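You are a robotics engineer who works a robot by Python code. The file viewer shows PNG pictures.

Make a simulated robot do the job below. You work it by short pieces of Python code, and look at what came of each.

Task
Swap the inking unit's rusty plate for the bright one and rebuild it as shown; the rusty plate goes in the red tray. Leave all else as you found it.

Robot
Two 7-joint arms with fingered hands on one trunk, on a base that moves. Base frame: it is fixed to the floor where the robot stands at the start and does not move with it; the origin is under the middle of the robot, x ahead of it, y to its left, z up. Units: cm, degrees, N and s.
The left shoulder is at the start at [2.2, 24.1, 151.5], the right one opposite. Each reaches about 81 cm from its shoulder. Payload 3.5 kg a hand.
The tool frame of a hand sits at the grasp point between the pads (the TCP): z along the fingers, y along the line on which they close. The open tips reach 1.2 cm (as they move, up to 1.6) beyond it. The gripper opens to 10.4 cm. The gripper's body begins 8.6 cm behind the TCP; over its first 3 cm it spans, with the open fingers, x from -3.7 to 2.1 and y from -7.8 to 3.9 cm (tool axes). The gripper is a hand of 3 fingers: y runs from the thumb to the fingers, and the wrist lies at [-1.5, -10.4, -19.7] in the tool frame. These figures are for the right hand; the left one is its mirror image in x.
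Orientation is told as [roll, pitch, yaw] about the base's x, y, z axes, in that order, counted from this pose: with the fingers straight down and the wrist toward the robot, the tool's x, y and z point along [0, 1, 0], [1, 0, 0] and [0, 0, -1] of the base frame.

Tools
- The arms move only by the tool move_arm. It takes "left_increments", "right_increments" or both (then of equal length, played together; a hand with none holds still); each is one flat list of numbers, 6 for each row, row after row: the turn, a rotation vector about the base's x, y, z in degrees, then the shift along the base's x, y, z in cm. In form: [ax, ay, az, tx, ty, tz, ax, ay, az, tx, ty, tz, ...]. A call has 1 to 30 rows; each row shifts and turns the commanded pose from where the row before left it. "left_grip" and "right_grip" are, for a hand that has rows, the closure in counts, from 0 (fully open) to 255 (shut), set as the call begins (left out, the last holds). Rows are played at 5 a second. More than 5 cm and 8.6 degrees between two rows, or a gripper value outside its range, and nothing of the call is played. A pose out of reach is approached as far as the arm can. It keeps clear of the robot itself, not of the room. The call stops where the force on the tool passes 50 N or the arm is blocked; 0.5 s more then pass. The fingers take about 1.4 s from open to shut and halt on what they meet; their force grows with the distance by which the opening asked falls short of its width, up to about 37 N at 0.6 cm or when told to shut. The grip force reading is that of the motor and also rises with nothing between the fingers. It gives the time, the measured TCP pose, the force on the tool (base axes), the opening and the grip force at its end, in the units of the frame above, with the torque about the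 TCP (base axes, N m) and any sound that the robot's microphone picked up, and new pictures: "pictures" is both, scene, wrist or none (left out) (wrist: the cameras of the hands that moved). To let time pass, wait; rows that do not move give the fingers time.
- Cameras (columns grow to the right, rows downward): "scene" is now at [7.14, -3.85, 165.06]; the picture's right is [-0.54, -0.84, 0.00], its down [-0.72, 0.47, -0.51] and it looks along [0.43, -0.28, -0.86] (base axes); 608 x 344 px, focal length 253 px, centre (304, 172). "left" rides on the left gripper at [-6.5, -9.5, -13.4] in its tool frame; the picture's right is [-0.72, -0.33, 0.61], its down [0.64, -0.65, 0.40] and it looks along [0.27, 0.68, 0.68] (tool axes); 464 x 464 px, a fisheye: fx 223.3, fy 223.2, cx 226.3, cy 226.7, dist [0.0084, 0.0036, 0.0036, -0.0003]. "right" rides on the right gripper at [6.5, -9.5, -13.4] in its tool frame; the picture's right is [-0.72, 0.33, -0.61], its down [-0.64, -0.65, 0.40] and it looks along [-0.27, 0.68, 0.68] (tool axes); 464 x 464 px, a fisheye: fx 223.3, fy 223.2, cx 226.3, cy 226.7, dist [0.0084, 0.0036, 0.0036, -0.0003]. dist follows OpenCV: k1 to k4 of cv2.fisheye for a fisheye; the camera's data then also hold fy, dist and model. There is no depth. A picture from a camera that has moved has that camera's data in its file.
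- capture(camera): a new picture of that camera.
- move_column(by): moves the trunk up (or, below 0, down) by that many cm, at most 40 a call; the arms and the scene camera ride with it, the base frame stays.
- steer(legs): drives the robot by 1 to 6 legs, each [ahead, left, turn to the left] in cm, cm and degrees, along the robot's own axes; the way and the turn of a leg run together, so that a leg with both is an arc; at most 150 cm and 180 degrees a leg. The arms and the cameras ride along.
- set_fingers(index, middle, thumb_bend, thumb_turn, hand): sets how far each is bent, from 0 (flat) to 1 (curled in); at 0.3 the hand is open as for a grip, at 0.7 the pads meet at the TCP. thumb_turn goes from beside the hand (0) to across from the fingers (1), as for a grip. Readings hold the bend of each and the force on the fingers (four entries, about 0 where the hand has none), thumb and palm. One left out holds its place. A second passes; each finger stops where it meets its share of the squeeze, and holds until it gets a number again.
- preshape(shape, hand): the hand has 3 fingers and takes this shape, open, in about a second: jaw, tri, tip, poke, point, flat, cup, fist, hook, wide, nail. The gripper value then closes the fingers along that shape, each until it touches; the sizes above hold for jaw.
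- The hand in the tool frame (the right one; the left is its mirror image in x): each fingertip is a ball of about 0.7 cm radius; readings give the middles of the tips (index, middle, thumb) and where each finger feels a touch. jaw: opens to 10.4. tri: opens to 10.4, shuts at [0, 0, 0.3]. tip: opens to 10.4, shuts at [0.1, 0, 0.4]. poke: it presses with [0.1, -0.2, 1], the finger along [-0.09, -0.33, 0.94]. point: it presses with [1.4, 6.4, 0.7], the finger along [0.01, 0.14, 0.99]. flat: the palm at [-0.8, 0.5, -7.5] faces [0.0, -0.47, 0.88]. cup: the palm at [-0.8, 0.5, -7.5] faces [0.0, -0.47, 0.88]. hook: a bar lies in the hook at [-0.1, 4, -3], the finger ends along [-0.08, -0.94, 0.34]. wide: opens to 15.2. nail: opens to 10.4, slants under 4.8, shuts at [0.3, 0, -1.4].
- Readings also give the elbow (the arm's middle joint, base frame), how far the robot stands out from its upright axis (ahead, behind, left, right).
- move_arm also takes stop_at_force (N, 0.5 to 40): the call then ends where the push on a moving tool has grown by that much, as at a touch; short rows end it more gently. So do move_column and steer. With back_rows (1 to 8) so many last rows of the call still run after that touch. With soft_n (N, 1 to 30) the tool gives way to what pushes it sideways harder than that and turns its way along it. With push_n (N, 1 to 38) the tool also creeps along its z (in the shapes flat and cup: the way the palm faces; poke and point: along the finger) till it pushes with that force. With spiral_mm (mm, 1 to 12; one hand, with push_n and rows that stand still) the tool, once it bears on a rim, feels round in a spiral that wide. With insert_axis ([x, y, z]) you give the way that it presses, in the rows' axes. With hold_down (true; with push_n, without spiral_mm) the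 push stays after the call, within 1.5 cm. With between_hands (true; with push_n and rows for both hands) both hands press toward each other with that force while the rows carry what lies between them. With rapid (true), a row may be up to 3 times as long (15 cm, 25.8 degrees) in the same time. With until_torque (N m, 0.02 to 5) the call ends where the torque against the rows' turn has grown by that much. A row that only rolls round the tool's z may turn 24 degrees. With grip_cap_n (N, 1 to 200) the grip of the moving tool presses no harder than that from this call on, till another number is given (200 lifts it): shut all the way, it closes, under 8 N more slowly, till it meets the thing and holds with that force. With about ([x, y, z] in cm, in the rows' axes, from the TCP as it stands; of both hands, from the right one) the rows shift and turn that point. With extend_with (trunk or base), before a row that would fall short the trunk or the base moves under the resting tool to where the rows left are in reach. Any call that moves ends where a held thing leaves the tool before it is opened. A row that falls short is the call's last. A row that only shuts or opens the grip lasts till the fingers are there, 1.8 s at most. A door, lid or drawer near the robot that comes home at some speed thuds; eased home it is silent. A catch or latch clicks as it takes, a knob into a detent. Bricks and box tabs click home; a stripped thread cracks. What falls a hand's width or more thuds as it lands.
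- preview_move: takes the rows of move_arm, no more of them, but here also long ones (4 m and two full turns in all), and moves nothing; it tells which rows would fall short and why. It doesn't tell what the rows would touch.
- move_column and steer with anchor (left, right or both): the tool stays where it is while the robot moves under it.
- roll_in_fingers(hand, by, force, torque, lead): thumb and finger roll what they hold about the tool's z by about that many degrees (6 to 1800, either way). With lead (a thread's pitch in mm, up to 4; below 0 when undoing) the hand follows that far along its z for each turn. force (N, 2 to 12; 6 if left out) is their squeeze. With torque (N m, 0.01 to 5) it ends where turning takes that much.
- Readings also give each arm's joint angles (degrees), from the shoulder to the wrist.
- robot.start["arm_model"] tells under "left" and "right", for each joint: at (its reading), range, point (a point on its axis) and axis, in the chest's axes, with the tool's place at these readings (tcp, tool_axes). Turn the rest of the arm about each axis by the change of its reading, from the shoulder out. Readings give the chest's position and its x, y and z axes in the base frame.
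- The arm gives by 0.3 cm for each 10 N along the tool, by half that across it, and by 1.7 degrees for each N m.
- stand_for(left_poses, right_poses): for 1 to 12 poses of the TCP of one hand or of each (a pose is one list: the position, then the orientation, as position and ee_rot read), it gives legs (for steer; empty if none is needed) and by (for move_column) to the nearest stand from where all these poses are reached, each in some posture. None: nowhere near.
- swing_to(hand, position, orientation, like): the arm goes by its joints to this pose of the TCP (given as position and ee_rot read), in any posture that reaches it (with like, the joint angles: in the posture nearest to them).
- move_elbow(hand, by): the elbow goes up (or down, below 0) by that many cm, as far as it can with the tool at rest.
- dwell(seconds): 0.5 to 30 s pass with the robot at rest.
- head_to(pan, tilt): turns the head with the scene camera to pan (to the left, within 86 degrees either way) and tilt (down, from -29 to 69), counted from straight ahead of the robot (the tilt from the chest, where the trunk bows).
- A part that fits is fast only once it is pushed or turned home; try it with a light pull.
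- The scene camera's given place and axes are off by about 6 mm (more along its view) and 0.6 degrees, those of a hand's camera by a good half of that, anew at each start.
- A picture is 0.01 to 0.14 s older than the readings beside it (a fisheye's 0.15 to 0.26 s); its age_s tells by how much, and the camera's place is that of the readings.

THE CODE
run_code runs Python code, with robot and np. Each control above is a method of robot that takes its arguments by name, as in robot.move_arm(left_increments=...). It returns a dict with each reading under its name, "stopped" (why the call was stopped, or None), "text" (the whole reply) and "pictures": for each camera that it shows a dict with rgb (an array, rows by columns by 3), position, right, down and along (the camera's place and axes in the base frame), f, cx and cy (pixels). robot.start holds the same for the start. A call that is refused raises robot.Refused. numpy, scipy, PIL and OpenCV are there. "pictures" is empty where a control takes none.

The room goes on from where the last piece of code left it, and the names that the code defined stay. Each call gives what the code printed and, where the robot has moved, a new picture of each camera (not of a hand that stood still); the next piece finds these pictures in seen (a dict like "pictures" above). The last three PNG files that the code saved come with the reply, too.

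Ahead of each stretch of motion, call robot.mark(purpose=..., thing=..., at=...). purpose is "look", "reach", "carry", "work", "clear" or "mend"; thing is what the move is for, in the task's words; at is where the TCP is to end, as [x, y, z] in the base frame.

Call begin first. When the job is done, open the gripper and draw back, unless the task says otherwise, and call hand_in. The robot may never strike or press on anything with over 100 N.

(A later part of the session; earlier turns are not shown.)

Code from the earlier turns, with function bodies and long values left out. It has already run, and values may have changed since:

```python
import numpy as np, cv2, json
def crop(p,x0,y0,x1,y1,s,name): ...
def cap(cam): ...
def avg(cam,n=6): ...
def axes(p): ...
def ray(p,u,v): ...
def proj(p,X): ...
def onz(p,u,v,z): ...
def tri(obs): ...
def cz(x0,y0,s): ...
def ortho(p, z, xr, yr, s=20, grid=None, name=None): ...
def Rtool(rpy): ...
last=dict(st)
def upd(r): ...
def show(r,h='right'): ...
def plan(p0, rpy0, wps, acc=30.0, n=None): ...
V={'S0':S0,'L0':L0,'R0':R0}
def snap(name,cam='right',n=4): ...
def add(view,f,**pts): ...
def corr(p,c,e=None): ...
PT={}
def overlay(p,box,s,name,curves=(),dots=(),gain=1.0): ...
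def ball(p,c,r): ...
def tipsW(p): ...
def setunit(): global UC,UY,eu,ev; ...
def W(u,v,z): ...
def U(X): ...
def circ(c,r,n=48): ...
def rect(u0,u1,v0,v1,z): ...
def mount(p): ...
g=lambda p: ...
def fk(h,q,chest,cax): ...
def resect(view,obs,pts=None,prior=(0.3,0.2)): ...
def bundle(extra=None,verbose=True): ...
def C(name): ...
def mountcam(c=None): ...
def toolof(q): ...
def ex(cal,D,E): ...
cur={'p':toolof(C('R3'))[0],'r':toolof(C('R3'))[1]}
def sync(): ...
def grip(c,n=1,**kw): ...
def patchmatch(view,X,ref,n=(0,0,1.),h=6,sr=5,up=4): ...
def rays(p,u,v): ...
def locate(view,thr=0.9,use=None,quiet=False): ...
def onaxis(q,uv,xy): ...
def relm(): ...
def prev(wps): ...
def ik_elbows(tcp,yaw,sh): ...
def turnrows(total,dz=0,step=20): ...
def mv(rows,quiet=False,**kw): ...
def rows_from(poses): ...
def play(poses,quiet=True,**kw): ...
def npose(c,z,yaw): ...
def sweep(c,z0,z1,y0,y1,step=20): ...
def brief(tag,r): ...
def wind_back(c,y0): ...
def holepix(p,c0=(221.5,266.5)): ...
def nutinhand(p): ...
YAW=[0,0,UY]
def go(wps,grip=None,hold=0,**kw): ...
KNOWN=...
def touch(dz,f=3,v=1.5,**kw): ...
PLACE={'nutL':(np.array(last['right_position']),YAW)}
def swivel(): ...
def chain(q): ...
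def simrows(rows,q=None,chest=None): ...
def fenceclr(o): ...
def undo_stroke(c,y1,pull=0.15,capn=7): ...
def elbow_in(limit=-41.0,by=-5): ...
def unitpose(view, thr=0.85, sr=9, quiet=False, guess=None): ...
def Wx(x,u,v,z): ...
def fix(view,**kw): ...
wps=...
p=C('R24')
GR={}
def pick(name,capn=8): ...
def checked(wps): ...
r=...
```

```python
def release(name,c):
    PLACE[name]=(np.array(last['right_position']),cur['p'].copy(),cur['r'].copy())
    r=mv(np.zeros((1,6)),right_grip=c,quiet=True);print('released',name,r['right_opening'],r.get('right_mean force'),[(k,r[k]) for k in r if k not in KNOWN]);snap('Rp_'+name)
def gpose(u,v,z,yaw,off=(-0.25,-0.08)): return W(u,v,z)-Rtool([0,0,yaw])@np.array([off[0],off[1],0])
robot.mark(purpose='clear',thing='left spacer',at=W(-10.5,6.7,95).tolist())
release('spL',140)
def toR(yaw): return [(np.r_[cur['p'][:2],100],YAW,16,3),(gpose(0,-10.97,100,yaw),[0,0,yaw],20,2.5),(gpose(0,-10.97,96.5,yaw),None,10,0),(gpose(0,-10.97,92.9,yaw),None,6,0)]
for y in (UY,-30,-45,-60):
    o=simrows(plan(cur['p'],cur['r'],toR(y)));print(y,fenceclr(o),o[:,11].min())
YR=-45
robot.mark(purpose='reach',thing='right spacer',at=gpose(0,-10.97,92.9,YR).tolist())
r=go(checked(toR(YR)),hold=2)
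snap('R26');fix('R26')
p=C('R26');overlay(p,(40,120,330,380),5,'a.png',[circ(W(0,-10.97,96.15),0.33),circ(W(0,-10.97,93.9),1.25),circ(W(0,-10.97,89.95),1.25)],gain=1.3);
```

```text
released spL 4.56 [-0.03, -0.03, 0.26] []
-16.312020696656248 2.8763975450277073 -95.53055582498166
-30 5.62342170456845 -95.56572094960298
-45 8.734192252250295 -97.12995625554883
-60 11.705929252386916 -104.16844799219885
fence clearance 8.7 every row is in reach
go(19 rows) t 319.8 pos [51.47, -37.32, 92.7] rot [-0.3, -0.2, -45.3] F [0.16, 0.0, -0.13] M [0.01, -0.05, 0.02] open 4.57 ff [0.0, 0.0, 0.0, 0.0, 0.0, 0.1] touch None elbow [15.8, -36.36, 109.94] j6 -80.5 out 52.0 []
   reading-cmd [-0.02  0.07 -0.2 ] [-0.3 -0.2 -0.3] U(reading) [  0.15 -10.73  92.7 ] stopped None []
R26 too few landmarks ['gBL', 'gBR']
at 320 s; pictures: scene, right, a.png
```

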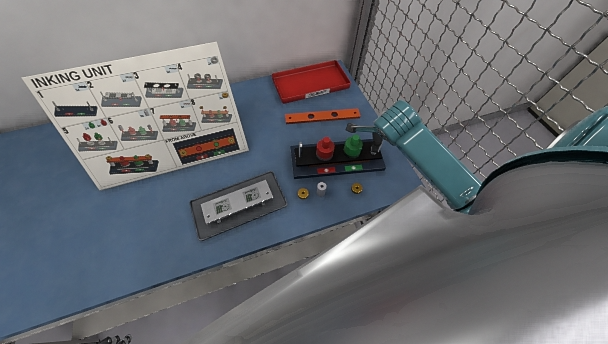

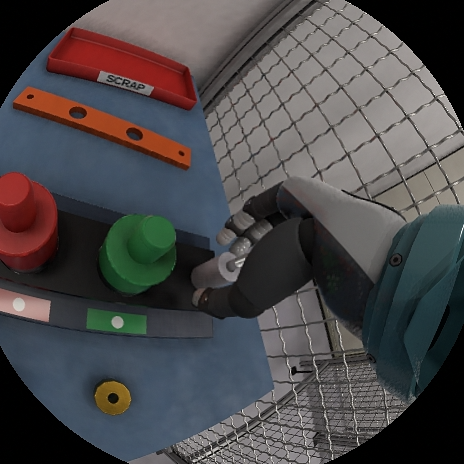

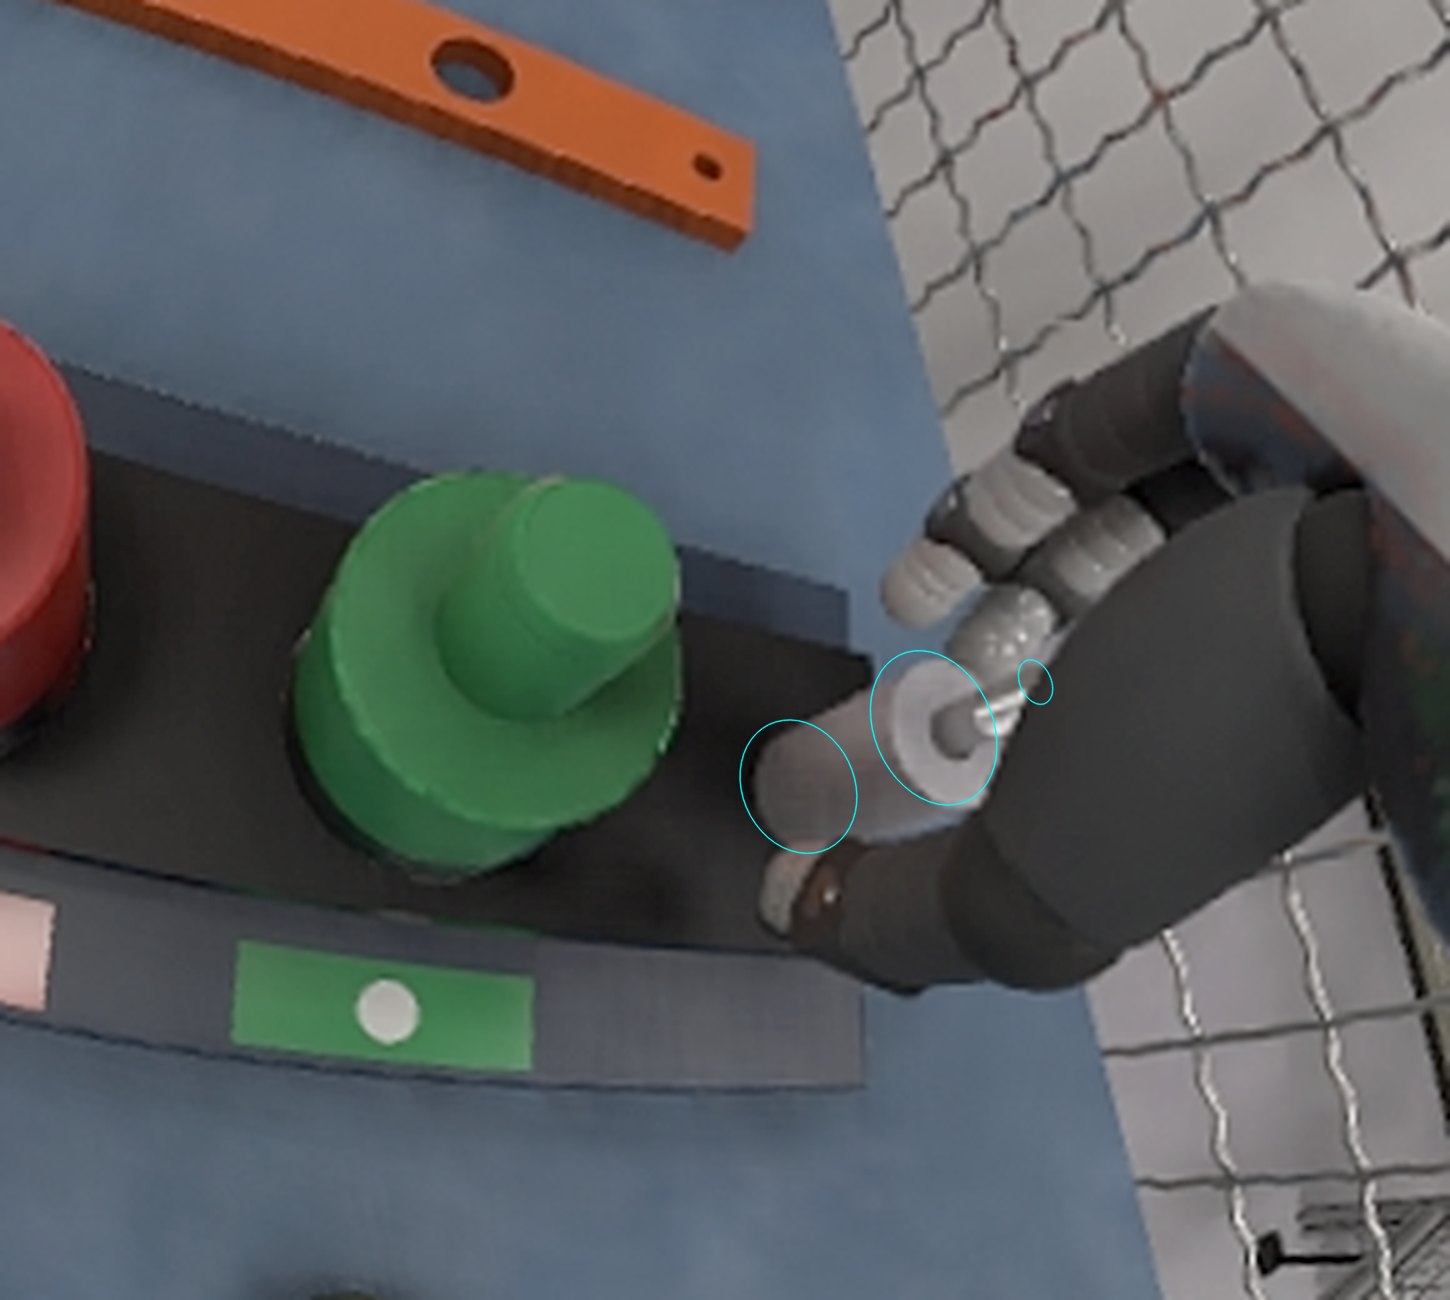

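```python
robot.mark(purpose='reach',thing='right spacer',at=cur['p'].tolist())
r=pick('spR')
assert 1.0<r['right_opening']<2.6
robot.mark(purpose='carry',thing='right spacer',at=W(-10.5,1.7,89.2).tolist())
r=go(checked([(cur['p']+[0,0,6.8],None,6,0),(cur['p']+[0,0,8.8],[0,0,YR],8,1.5),(W(-10.5,1.7,100),YAW,17,3),(W(-10.5,1.7,89.9),YAW,15,0)]))
if not r['stopped']: r=touch(-1.5,2.5)
snap('R27');crop(V['R27'],110,160,330,360,5,'a.png')
```

```text
grip spR t 321.4 pos [51.49, -37.33, 92.73] rot [-0.3, -0.2, -45.3] F [0.04, -0.11, 0.33] M [0.01, -0.01, -0.01] open 1.51 ff [3.2, 1.1, 0.1, 0.0, 3.6, 0.1] touch [[0.2, 0.86, 0.4], [-0.75, 0.95, 0.35], [-0.02, -1.28, 0.26]] elbow [15.8, -36.36, 109.94] j6 -80.5 out 51.0 []
   tips [[0.62, 1.2, 0.4], [-1.16, 1.36, 0.37], [0.06, -2.01, 0.31]]
fence clearance 8.4 every row is in reach
go(19 rows) t 325.6 pos [44.88, -22.58, 90.0] rot [0.1, 0.1, -16.3] F [-0.5, 0.2, -0.3] M [-0.02, -0.02, -0.03] open 1.23 ff [4.2, 2.5, 0.0, 0.0, 6.5, 0.1] touch [[0.27, 0.76, 0.48], [-0.83, 1.03, 0.35], [-0.07, -1.31, 0.31]] elbow [10.84, -36.21, 110.89] j6 -70.4 out 44.1 []
   reading-cmd [ 0.14 -0.18  0.1 ] [0.1  0.1  0.01] U(reading) [-10.31   1.57  90.  ] stopped None []
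touch t 327.3 pos [44.74, -22.48, 88.9] rot [0.2, 0.1, -16.4] F [0.1, 0.0, -0.2] M [-0.03, 0.01, -0.01] open 1.23 ff [5.8, 3.5, 0.0, 0.0, 7.7, 0.0] touch [[0.26, 0.78, 0.54], [-0.85, 1.01, 0.35], [0.06, -1.23, 0.21]] elbow [10.75, -35.92, 110.89] j6 -68.5 out 43.7 []
   stopped stopped in row 5 (right hand): the force on the tool changed by as much as was asked; the commanded pose now lies on the row's line, as far along as the tool got [('stopped in row 5 (right hand)', "the force on the tool changed by as much as was asked; the commanded pose now lies on the row's line, as far along as the tool got")]
at 327 s; pictures: scene, right, a.png
```

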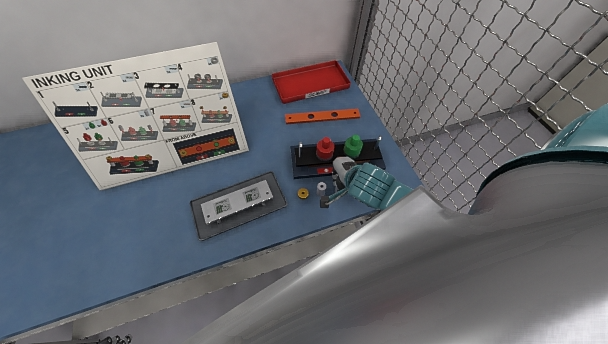

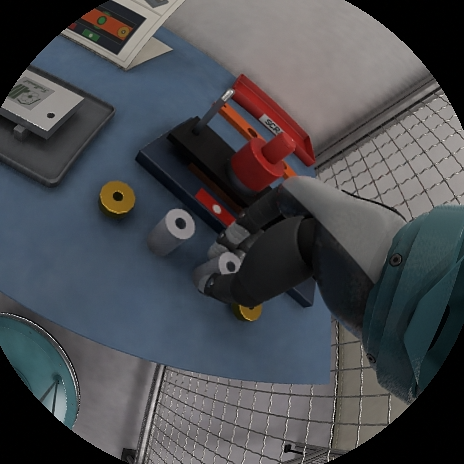

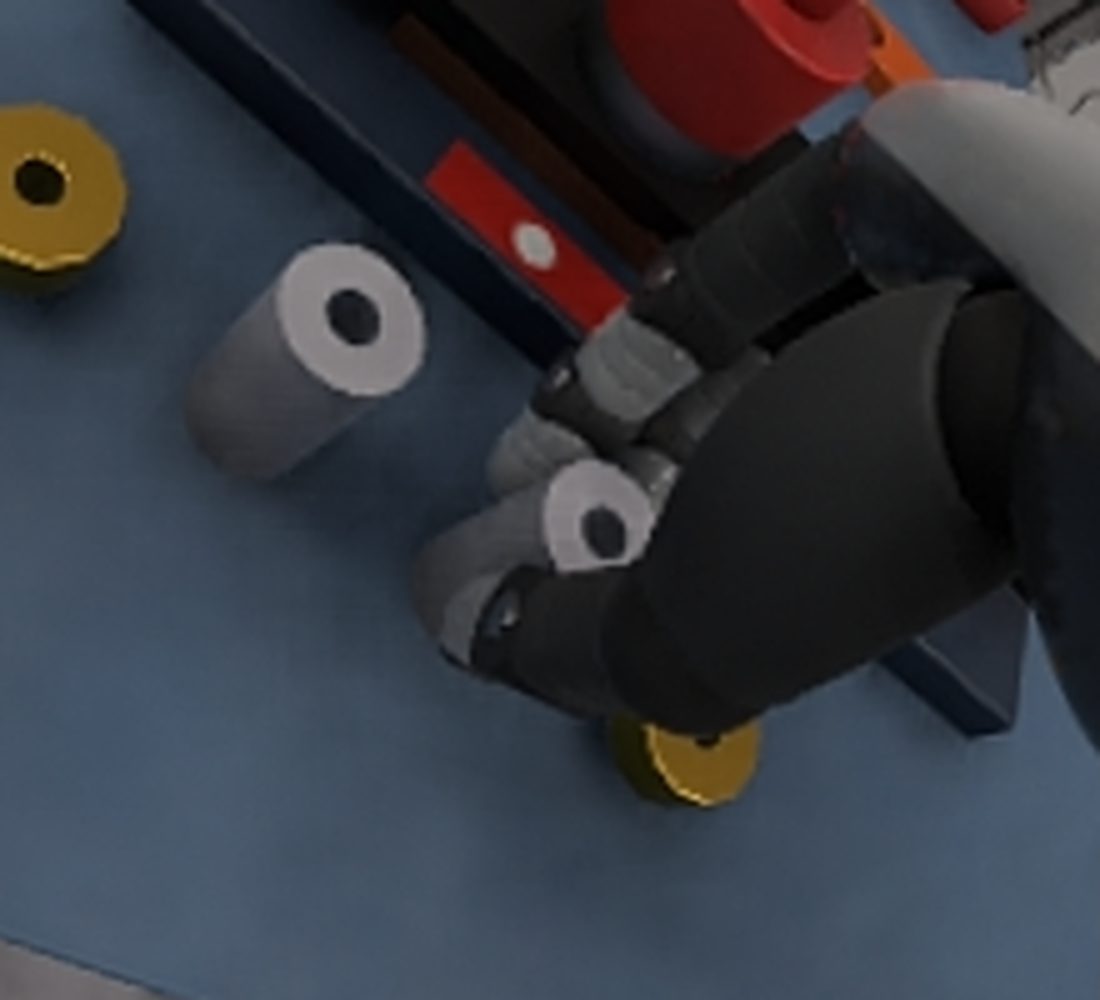

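```python
print(U(PT['redtop']),U(PT['grntop']))
robot.mark(purpose='clear',thing='right spacer',at=W(-10.5,1.7,95).tolist())
release('spR',145)
robot.mark(purpose='reach',thing='red inker',at=gpose(0,4,95.1,UY).tolist())
r=go(checked([(np.r_[cur['p'][:2],99.7],YAW,16,3),(gpose(0,4,99.7,UY),YAW,16,2),(gpose(0,4,95.1,UY),None,8,0)]),hold=2)
snap('R28');fix('R28',thr=0.85)
p=C('R28');overlay(p,(110,170,340,390),5,'a.png',[circ(W(0,4,96.4),1.0),circ(W(0,4,93.4),2.4),circ(W(0,4,93.4),1.05)],gain=1.3);
```

```text
[-0.03  3.97 96.33] [-0.03 -3.99 96.45]
released spR 4.34 [0.01, 0.18, 0.04] []
fence clearance 9.2 every row is in reach
go(14 rows) t 331.5 pos [55.76, -22.97, 95.09] rot [0.2, 0.1, -16.3] F [0.11, 0.09, -0.19] M [0.0, 0.02, -0.01] open 4.35 ff [0.0, 0.0, 0.1, 0.0, 0.0, 0.0] touch None elbow [21.3, -34.69, 109.74] j6 -80.3 out 44.6 []
   reading-cmd [ 0.15 -0.04 -0.01] [0.2  0.1  0.01] U(reading) [ 0.24  4.25 95.09] stopped None []
R28 n 14 (labels 10) rms 0.46 U [ 0.19  4.16 95.09] rpy [  0.08   0.2  -16.27] | minus reading [-0.07 -0.07  0.  ] [-0.12  0.1   0.03] | minus cmd [ 0.08 -0.11 -0.01]
at 332 s; pictures: scene, right, a.png
```

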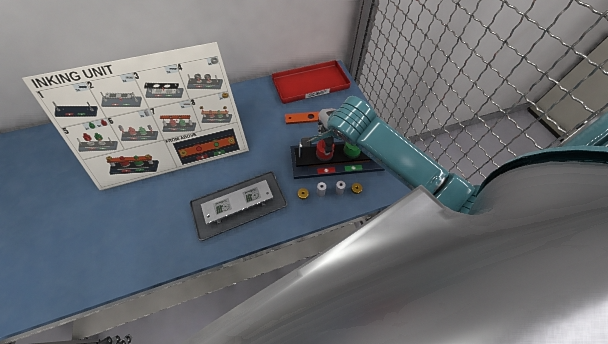

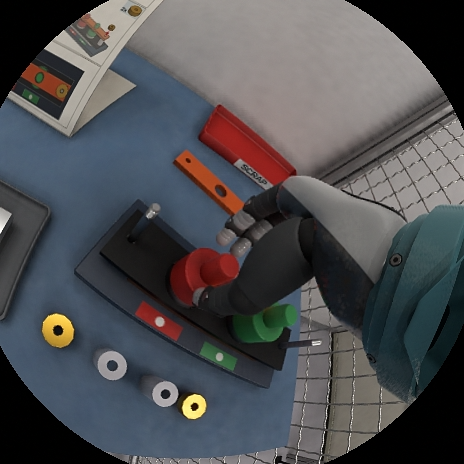

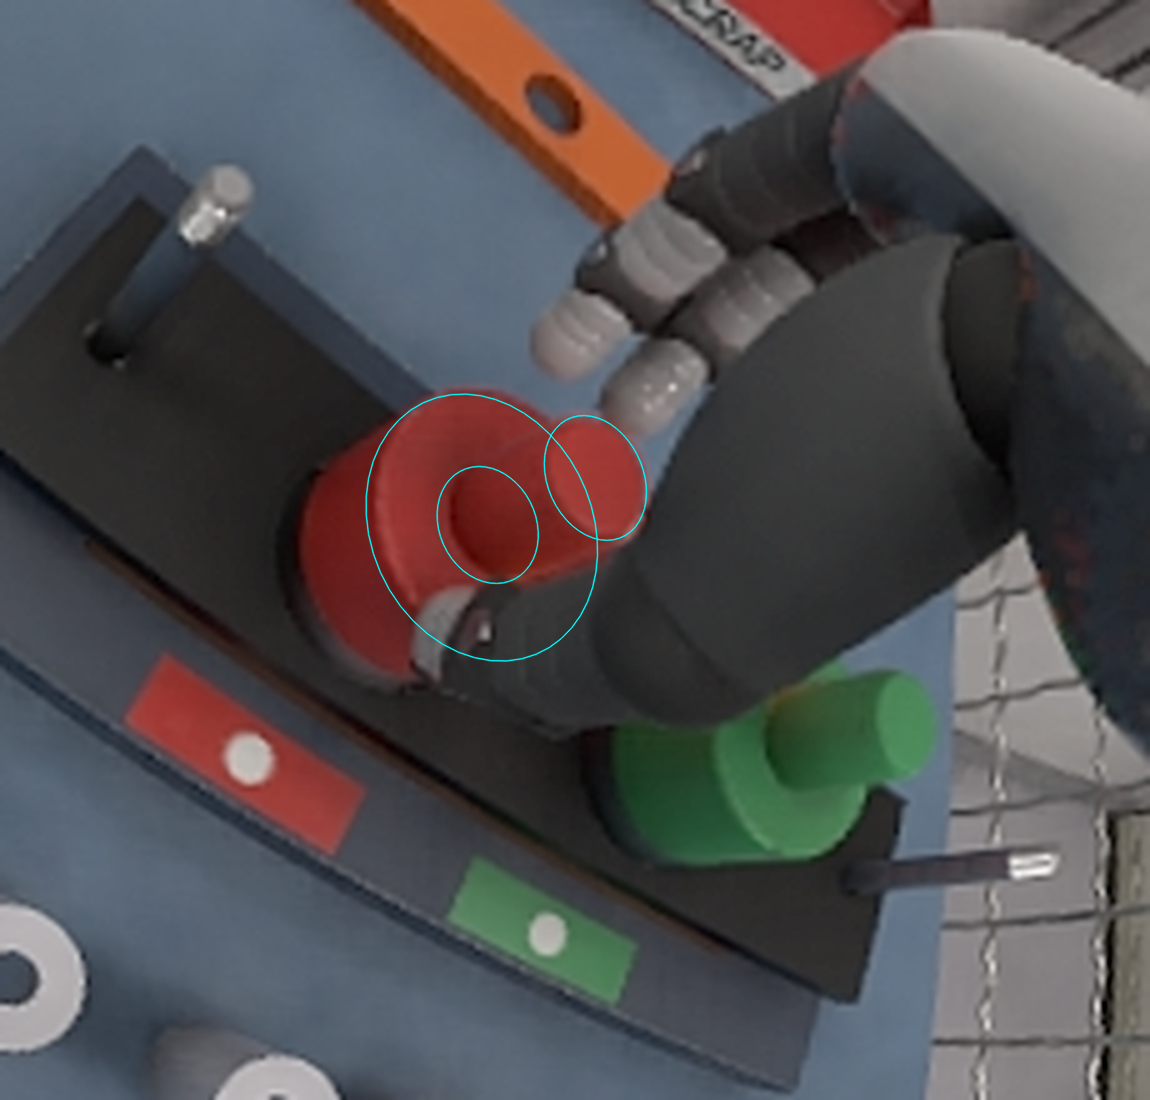

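```python
r=pick('red',10)
assert 0.7<r['right_opening']<2.4
locate('Rg_red',thr=0.85)
robot.mark(purpose='carry',thing='red inker',at=(cur['p']+[0,0,4]).tolist())
r=go([(cur['p']+[0,0,4.0],None,2.5,0)],hold=2,stop_at_force=12)
snap('R29');locate('R29',thr=0.85)
overlay(C('R29'),(120,220,260,350),9,'a.png',[],gain=1.5)
S6=snap('S6','scene');crop(S6,280,110,400,200,9,'c.png')
```

```text
grip red t 333.3 pos [55.76, -22.99, 95.11] rot [0.2, 0.1, -16.4] F [0.05, -0.05, 0.04] M [-0.01, -0.02, -0.03] open 1.18 ff [3.0, 1.3, 0.0, 0.1, 3.9, 0.1] touch [[0.41, 0.69, 0.46], [-0.74, 0.68, 0.39], [-0.07, -1.35, 0.26]] elbow [21.3, -34.69, 109.74] j6 -80.3 out 44.6 []
   tips [[0.65, 1.22, 0.56], [-1.15, 1.0, 0.42], [0.0, -2.08, 0.18]]
Rg_red n 14 (labels 10) rms 0.42 U [ 0.21  4.16 95.09] rpy [  0.09   0.2  -16.33] | minus reading [-0.05 -0.06 -0.02] [-0.11  0.1   0.07] | minus cmd [ 0.02 -0.01 -0.  ]
go(11 rows) t 335.6 pos [55.78, -23.0, 99.29] rot [0.1, 0.1, -16.4] F [0.1, 0.35, -1.09] M [0.0, 0.01, 0.02] open 1.24 ff [7.2, 3.5, 0.0, 0.1, 9.5, 0.1] touch [[0.51, 0.62, 0.33], [-0.83, 0.69, 0.43], [-0.15, -1.29, 0.28]] elbow [22.55, -34.99, 110.06] j6 -88.2 out 45.2 []
   reading-cmd [0.09 0.04 0.2 ] [ 0.02 -0.1  -0.13] U(reading) [ 0.27  4.23 99.29] stopped None []
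R29 n 18 (labels 10) rms 0.29 U [ 0.19  4.19 99.11] rpy [  0.13   0.24 -16.29] | minus reading [-0.09 -0.02 -0.18] [0.03 0.14 0.11] | minus cmd [0.   0.02 0.02]
at 336 s; pictures: scene, right, a.png, c.png
```

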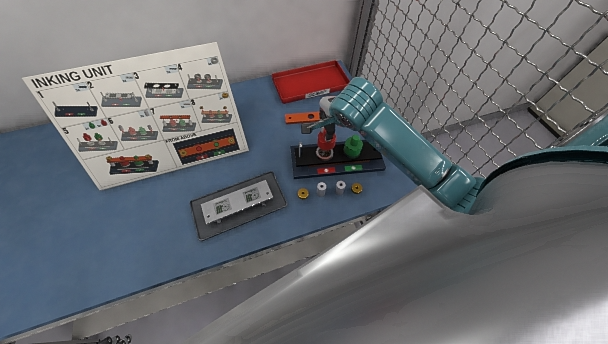

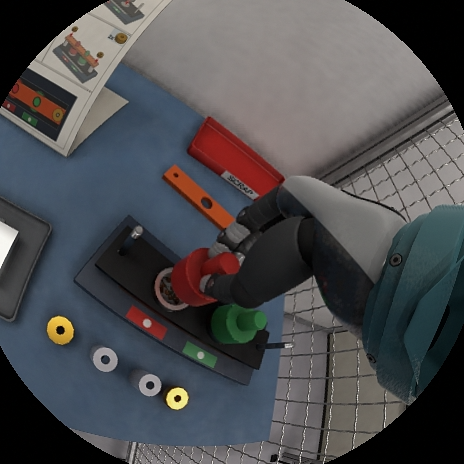

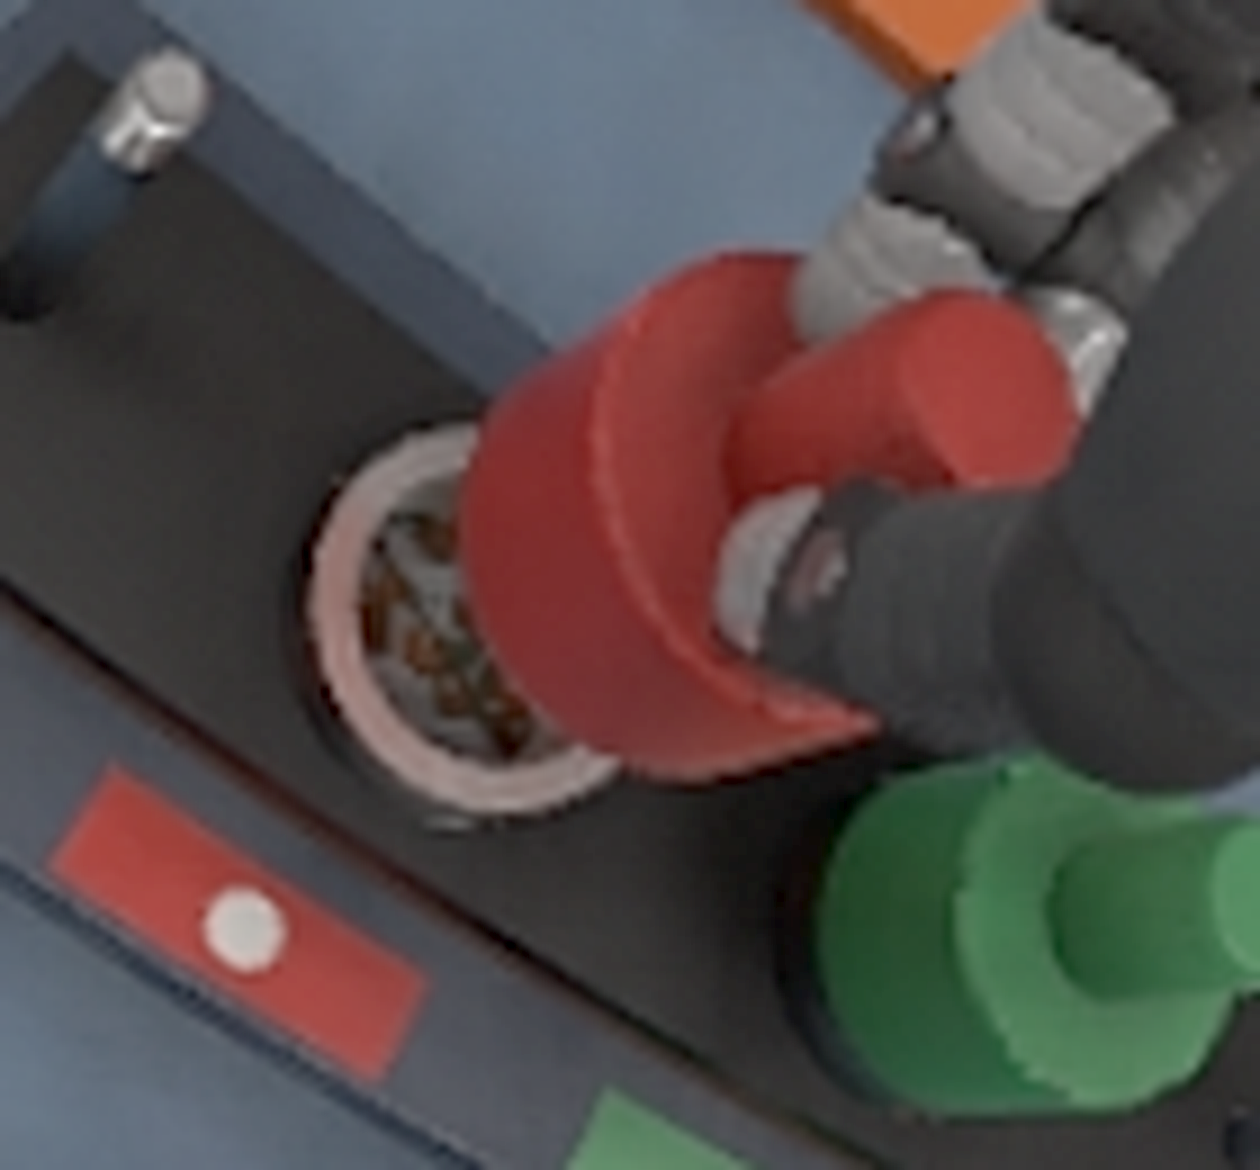

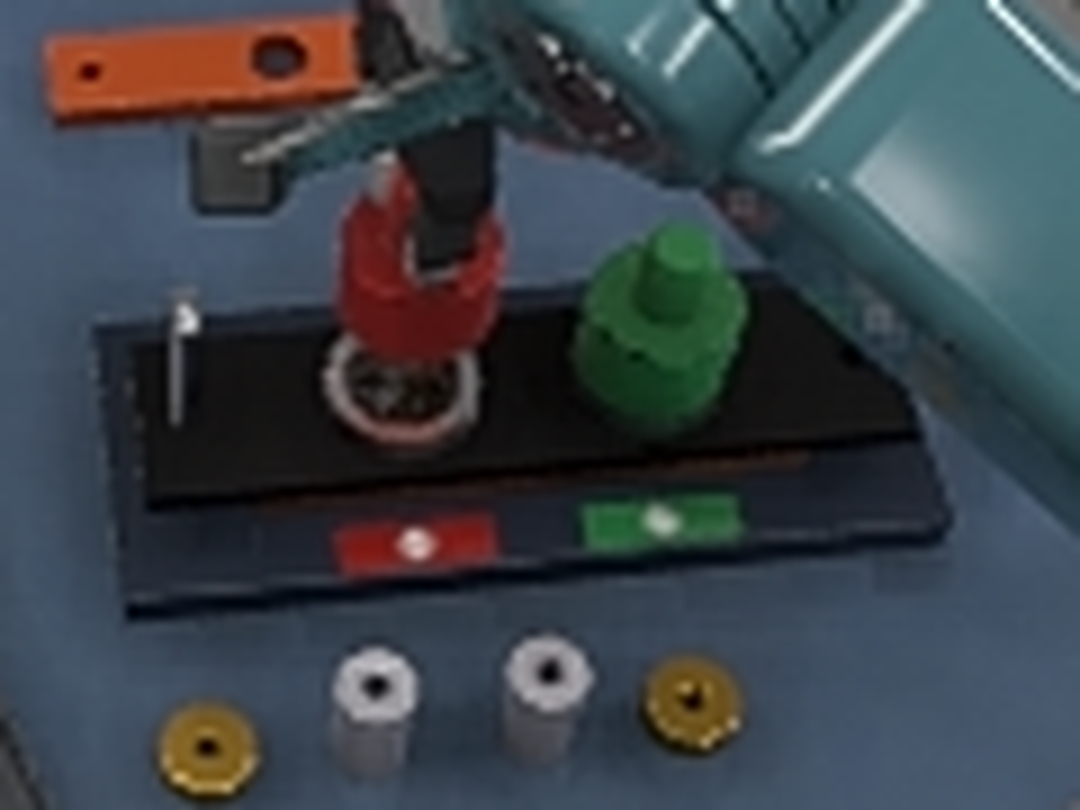

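```python
robot.mark(purpose='carry',thing='red inker',at=W(10.5,12.7,91).tolist())
r=go(checked([(W(6,7.5,99.3),YAW,14,3),(W(10.5,12.7,98.5),YAW,14,3),(W(10.5,12.7,92.2),YAW,12,0)]))
if not r['stopped']: r=touch(-2.8,3)
snap('R30');crop(V['R30'],110,160,330,400,5,'a.png')
S7=snap('S7','scene');crop(S7,270,90,400,200,9,'c.png')
```

```text
fence clearance 12.2 every row is in reach
go(10 rows) t 338.1 pos [67.98, -17.79, 92.22] rot [0.1, 0.1, -16.4] F [-0.3, 0.2, -1.0] M [-0.04, -0.02, -0.03] open 1.0 ff [7.5, 2.7, 0.1, 0.1, 9.3, 0.0] touch [[0.5, 0.7, 0.44], [-0.83, 0.61, 0.38], [0.01, -1.27, 0.42]] elbow [31.82, -27.18, 110.49] j6 -70.6 out 38.7 []
   reading-cmd [-0.   -0.05  0.02] [ 0.1   0.1  -0.09] U(reading) [10.51 12.65 92.22] stopped None []
touch t 339.9 pos [68.07, -17.72, 91.01] rot [0.2, 0.1, -16.4] F [0.8, 0.2, 0.2] M [0.0, 0.0, -0.01] open 1.03 ff [7.8, 3.5, 0.1, 0.1, 9.8, 0.0] touch [[0.51, 0.71, 0.41], [-0.8, 0.65, 0.36], [-0.09, -1.35, 0.24]] elbow [31.64, -26.84, 110.58] j6 -68.4 out 38.4 []
   stopped stopped in row 6 (right hand): the force on the tool changed by as much as was asked; the commanded pose now lies on the row's line, as far along as the tool got [('stopped in row 6 (right hand)', "the force on the tool changed by as much as was asked; the commanded pose now lies on the row's line, as far along as the tool got")]
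at 340 s; pictures: scene, right, a.png, c.png
```

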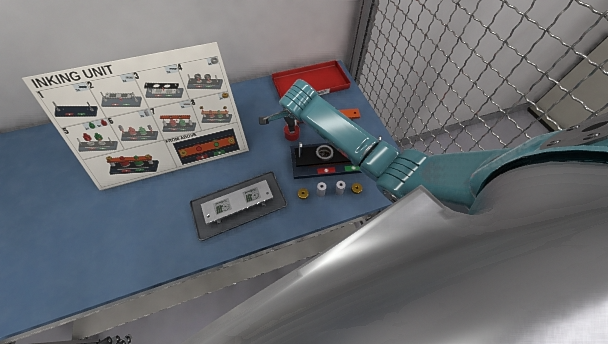

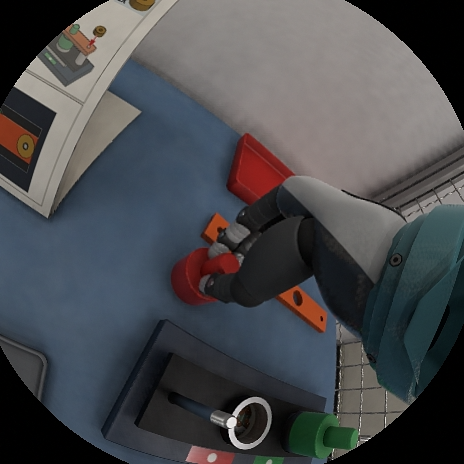

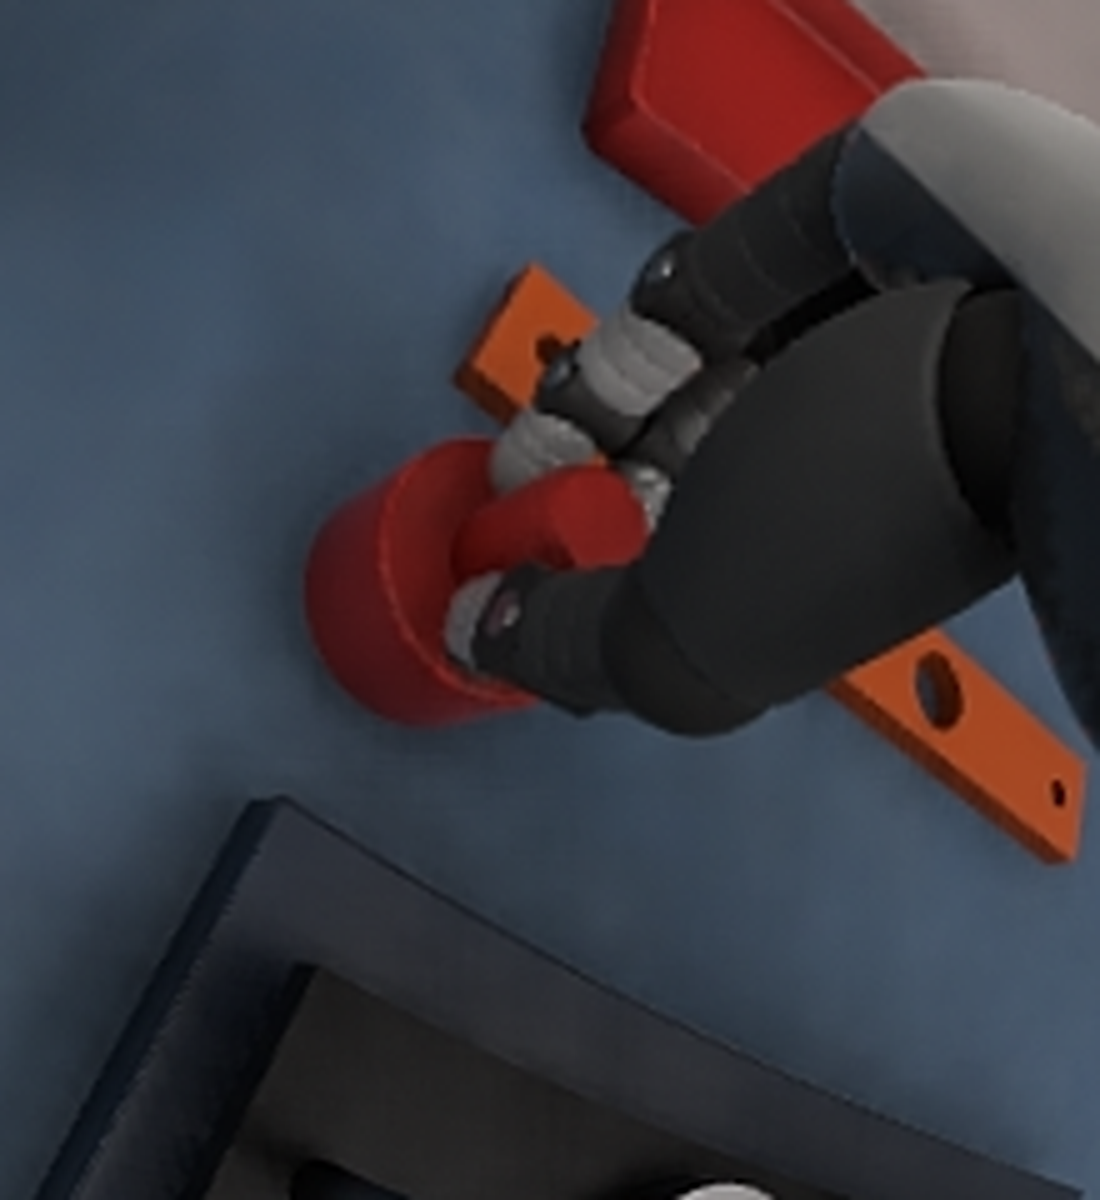

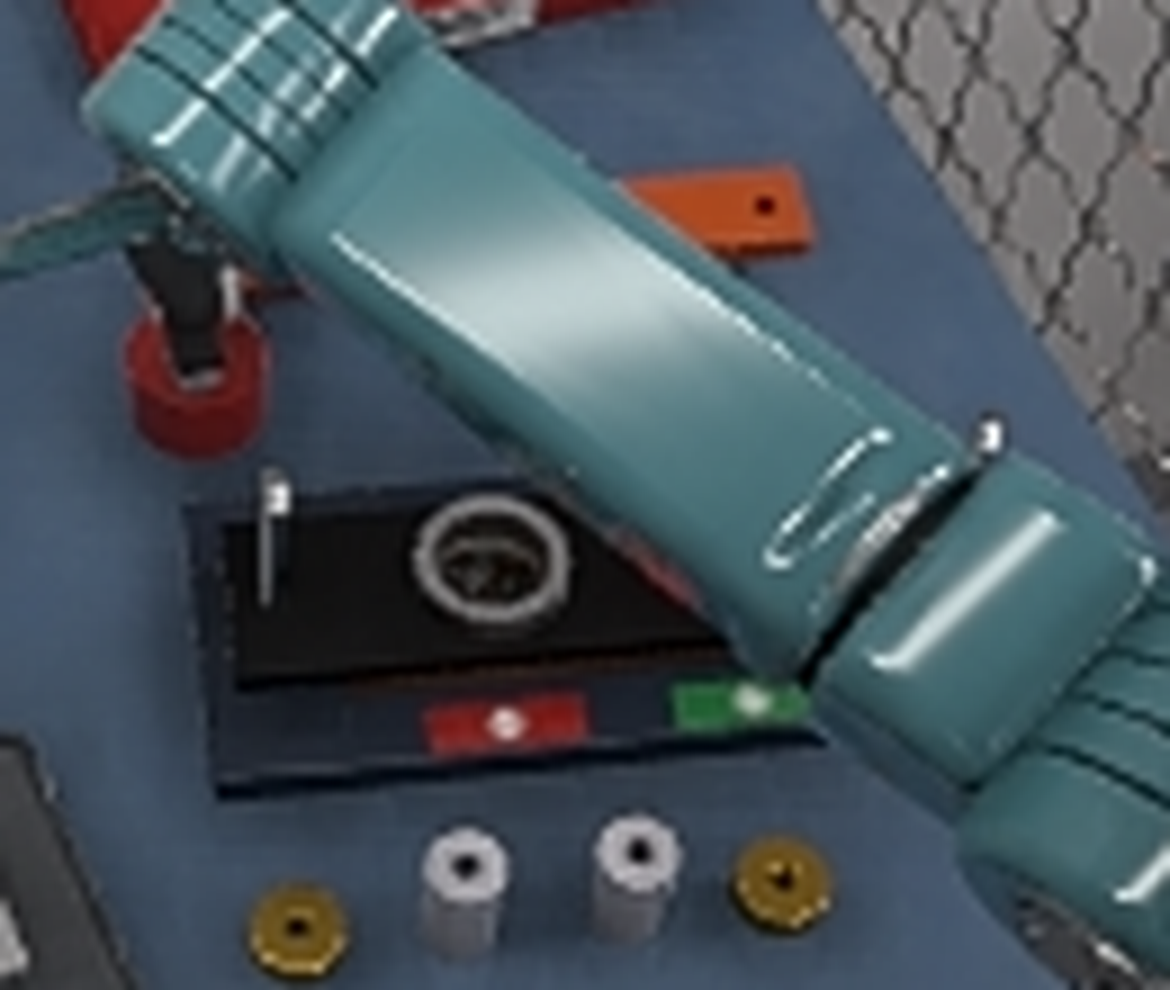

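```python
robot.mark(purpose='clear',thing='red inker',at=W(10.5,12.7,97).tolist())
release('red',150)
robot.mark(purpose='reach',thing='green inker',at=gpose(0,-4,95.1,UY).tolist())
r=go(checked([(np.r_[cur['p'][:2],99.7],YAW,14,3),(gpose(-0.1,-4,99.7,UY),YAW,20,2),(gpose(-0.1,-4,95.1,UY),None,8,0)]),hold=2)
snap('R31');fix('R31',thr=0.85)
p=C('R31');overlay(p,(90,170,320,370),6,'a.png',[circ(W(0,-4,96.4),1.0),circ(W(0,4,90.7),2.4),circ(W(0,4,90.7),1.9),circ(W(0,4,89.95),2.55)],gain=1.3);
r=pick('grn',10)
```

```text
released red 4.11 [0.16, -0.06, 0.26] []
fence clearance 7.8 every row is in reach
go(15 rows) t 344.6 pos [53.32, -30.39, 95.08] rot [0.2, 0.1, -16.4] F [0.07, -0.04, -0.72] M [0.0, -0.02, 0.02] open 4.12 ff [0.0, 0.0, 0.0, 0.0, 0.0, 0.1] touch None elbow [16.38, -38.18, 111.26] j6 -73.4 out 47.1 []
   reading-cmd [ 0.06  0.18 -0.02] [ 0.2   0.1  -0.09] U(reading) [-0.02 -3.56 95.08] stopped None []
R31 n 10 (labels 10) rms 0.55 U [-0.07 -3.67 95.16] rpy [  0.07   0.14 -16.3 ] | minus reading [-0.08 -0.1   0.08] [-0.13  0.04  0.1 ] | minus cmd [-0.03  0.09  0.06]
grip grn t 346.4 pos [53.33, -30.39, 95.06] rot [0.2, 0.1, -16.4] F [0.34, -0.23, 0.34] M [0.0, 0.0, -0.01] open 1.46 ff [4.7, 1.8, 0.1, 0.1, 5.7, 0.1] touch [[0.21, 0.67, 0.33], [-0.87, 0.79, 0.35], [-0.1, -1.27, 0.33]] elbow [16.38, -38.18, 111.26] j6 -73.4 out 47.1 []
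   tips [[0.65, 1.08, 0.51], [-1.08, 1.34, 0.36], [0.02, -1.77, 0.32]]
at 346 s; pictures: scene, right, a.png
```

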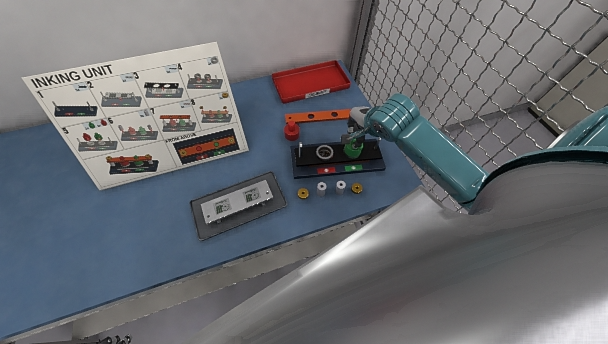

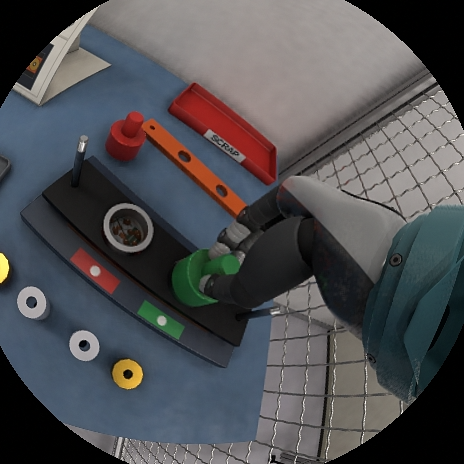

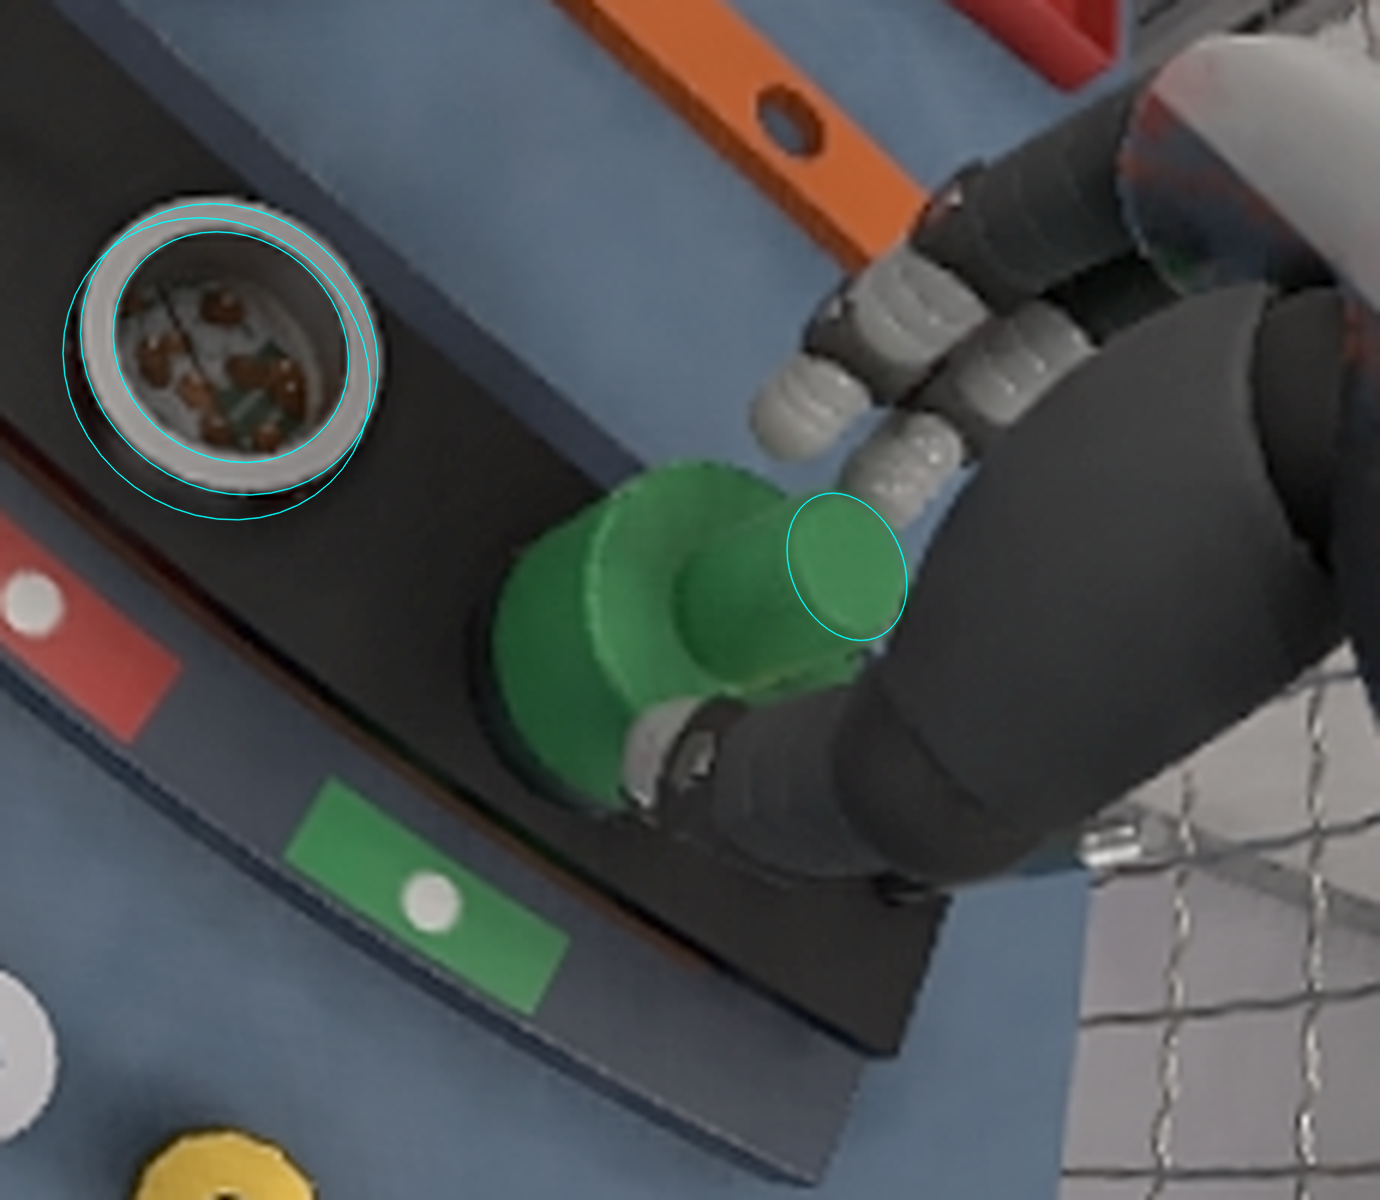

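```python
assert 0.7<last['right_opening']<2.4
robot.mark(purpose='carry',thing='green inker',at=W(10.5,-9.3,91).tolist())
r=go(checked([(cur['p']+[0,0,1.5],None,4,0),(cur['p']+[0,0,4.2],YAW,8,1.5),(W(10.5,-9.3,98.8),YAW,15,3),(W(10.5,-9.3,91.9),YAW,12,0)]))
if not r['stopped']: r=touch(-1.8,3)
snap('R32');fix('R32',thr=0.85)
p=C('R32');overlay(p,(0,240,240,420),6,'a.png',[circ(W(0,v,90.8),rr) for v in (4,-4) for rr in (2.4,1.9)],gain=1.3);
```

```text
fence clearance 6.2 every row is in reach
go(12 rows) t 349.2 pos [61.93, -38.78, 91.72] rot [0.1, -0.1, -16.3] F [0.3, -0.9, -0.8] M [-0.01, -0.02, -0.01] open 1.17 ff [5.8, 3.7, 0.0, 0.0, 8.8, 0.1] touch [[0.31, 0.79, 0.39], [-0.9, 0.79, 0.44], [-0.12, -1.24, 0.26]] elbow [23.46, -38.76, 112.31] j6 -58.8 out 53.0 []
   reading-cmd [ 0.13  0.08 -0.18] [ 0.1  -0.1   0.01] U(reading) [10.6  -9.19 91.72] stopped None []
touch t 350.6 pos [61.84, -38.83, 91.1] rot [0.1, -0.1, -16.3] F [0.2, 0.8, 0.4] M [-0.02, 0.01, 0.0] open 1.22 ff [5.8, 3.8, 0.0, 0.0, 9.2, 0.1] touch [[0.27, 0.59, 0.42], [-0.88, 0.86, 0.46], [-0.11, -1.22, 0.28]] elbow [23.61, -38.69, 112.4] j6 -57.6 out 53.0 []
   stopped stopped in row 5 (right hand): the force on the tool changed by as much as was asked; the commanded pose now lies on the row's line, as far along as the tool got [('stopped in row 5 (right hand)', "the force on the tool changed by as much as was asked; the commanded pose now lies on the row's line, as far along as the tool got")]
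R32 too few landmarks []
at 351 s; pictures: scene, right, a.png
```

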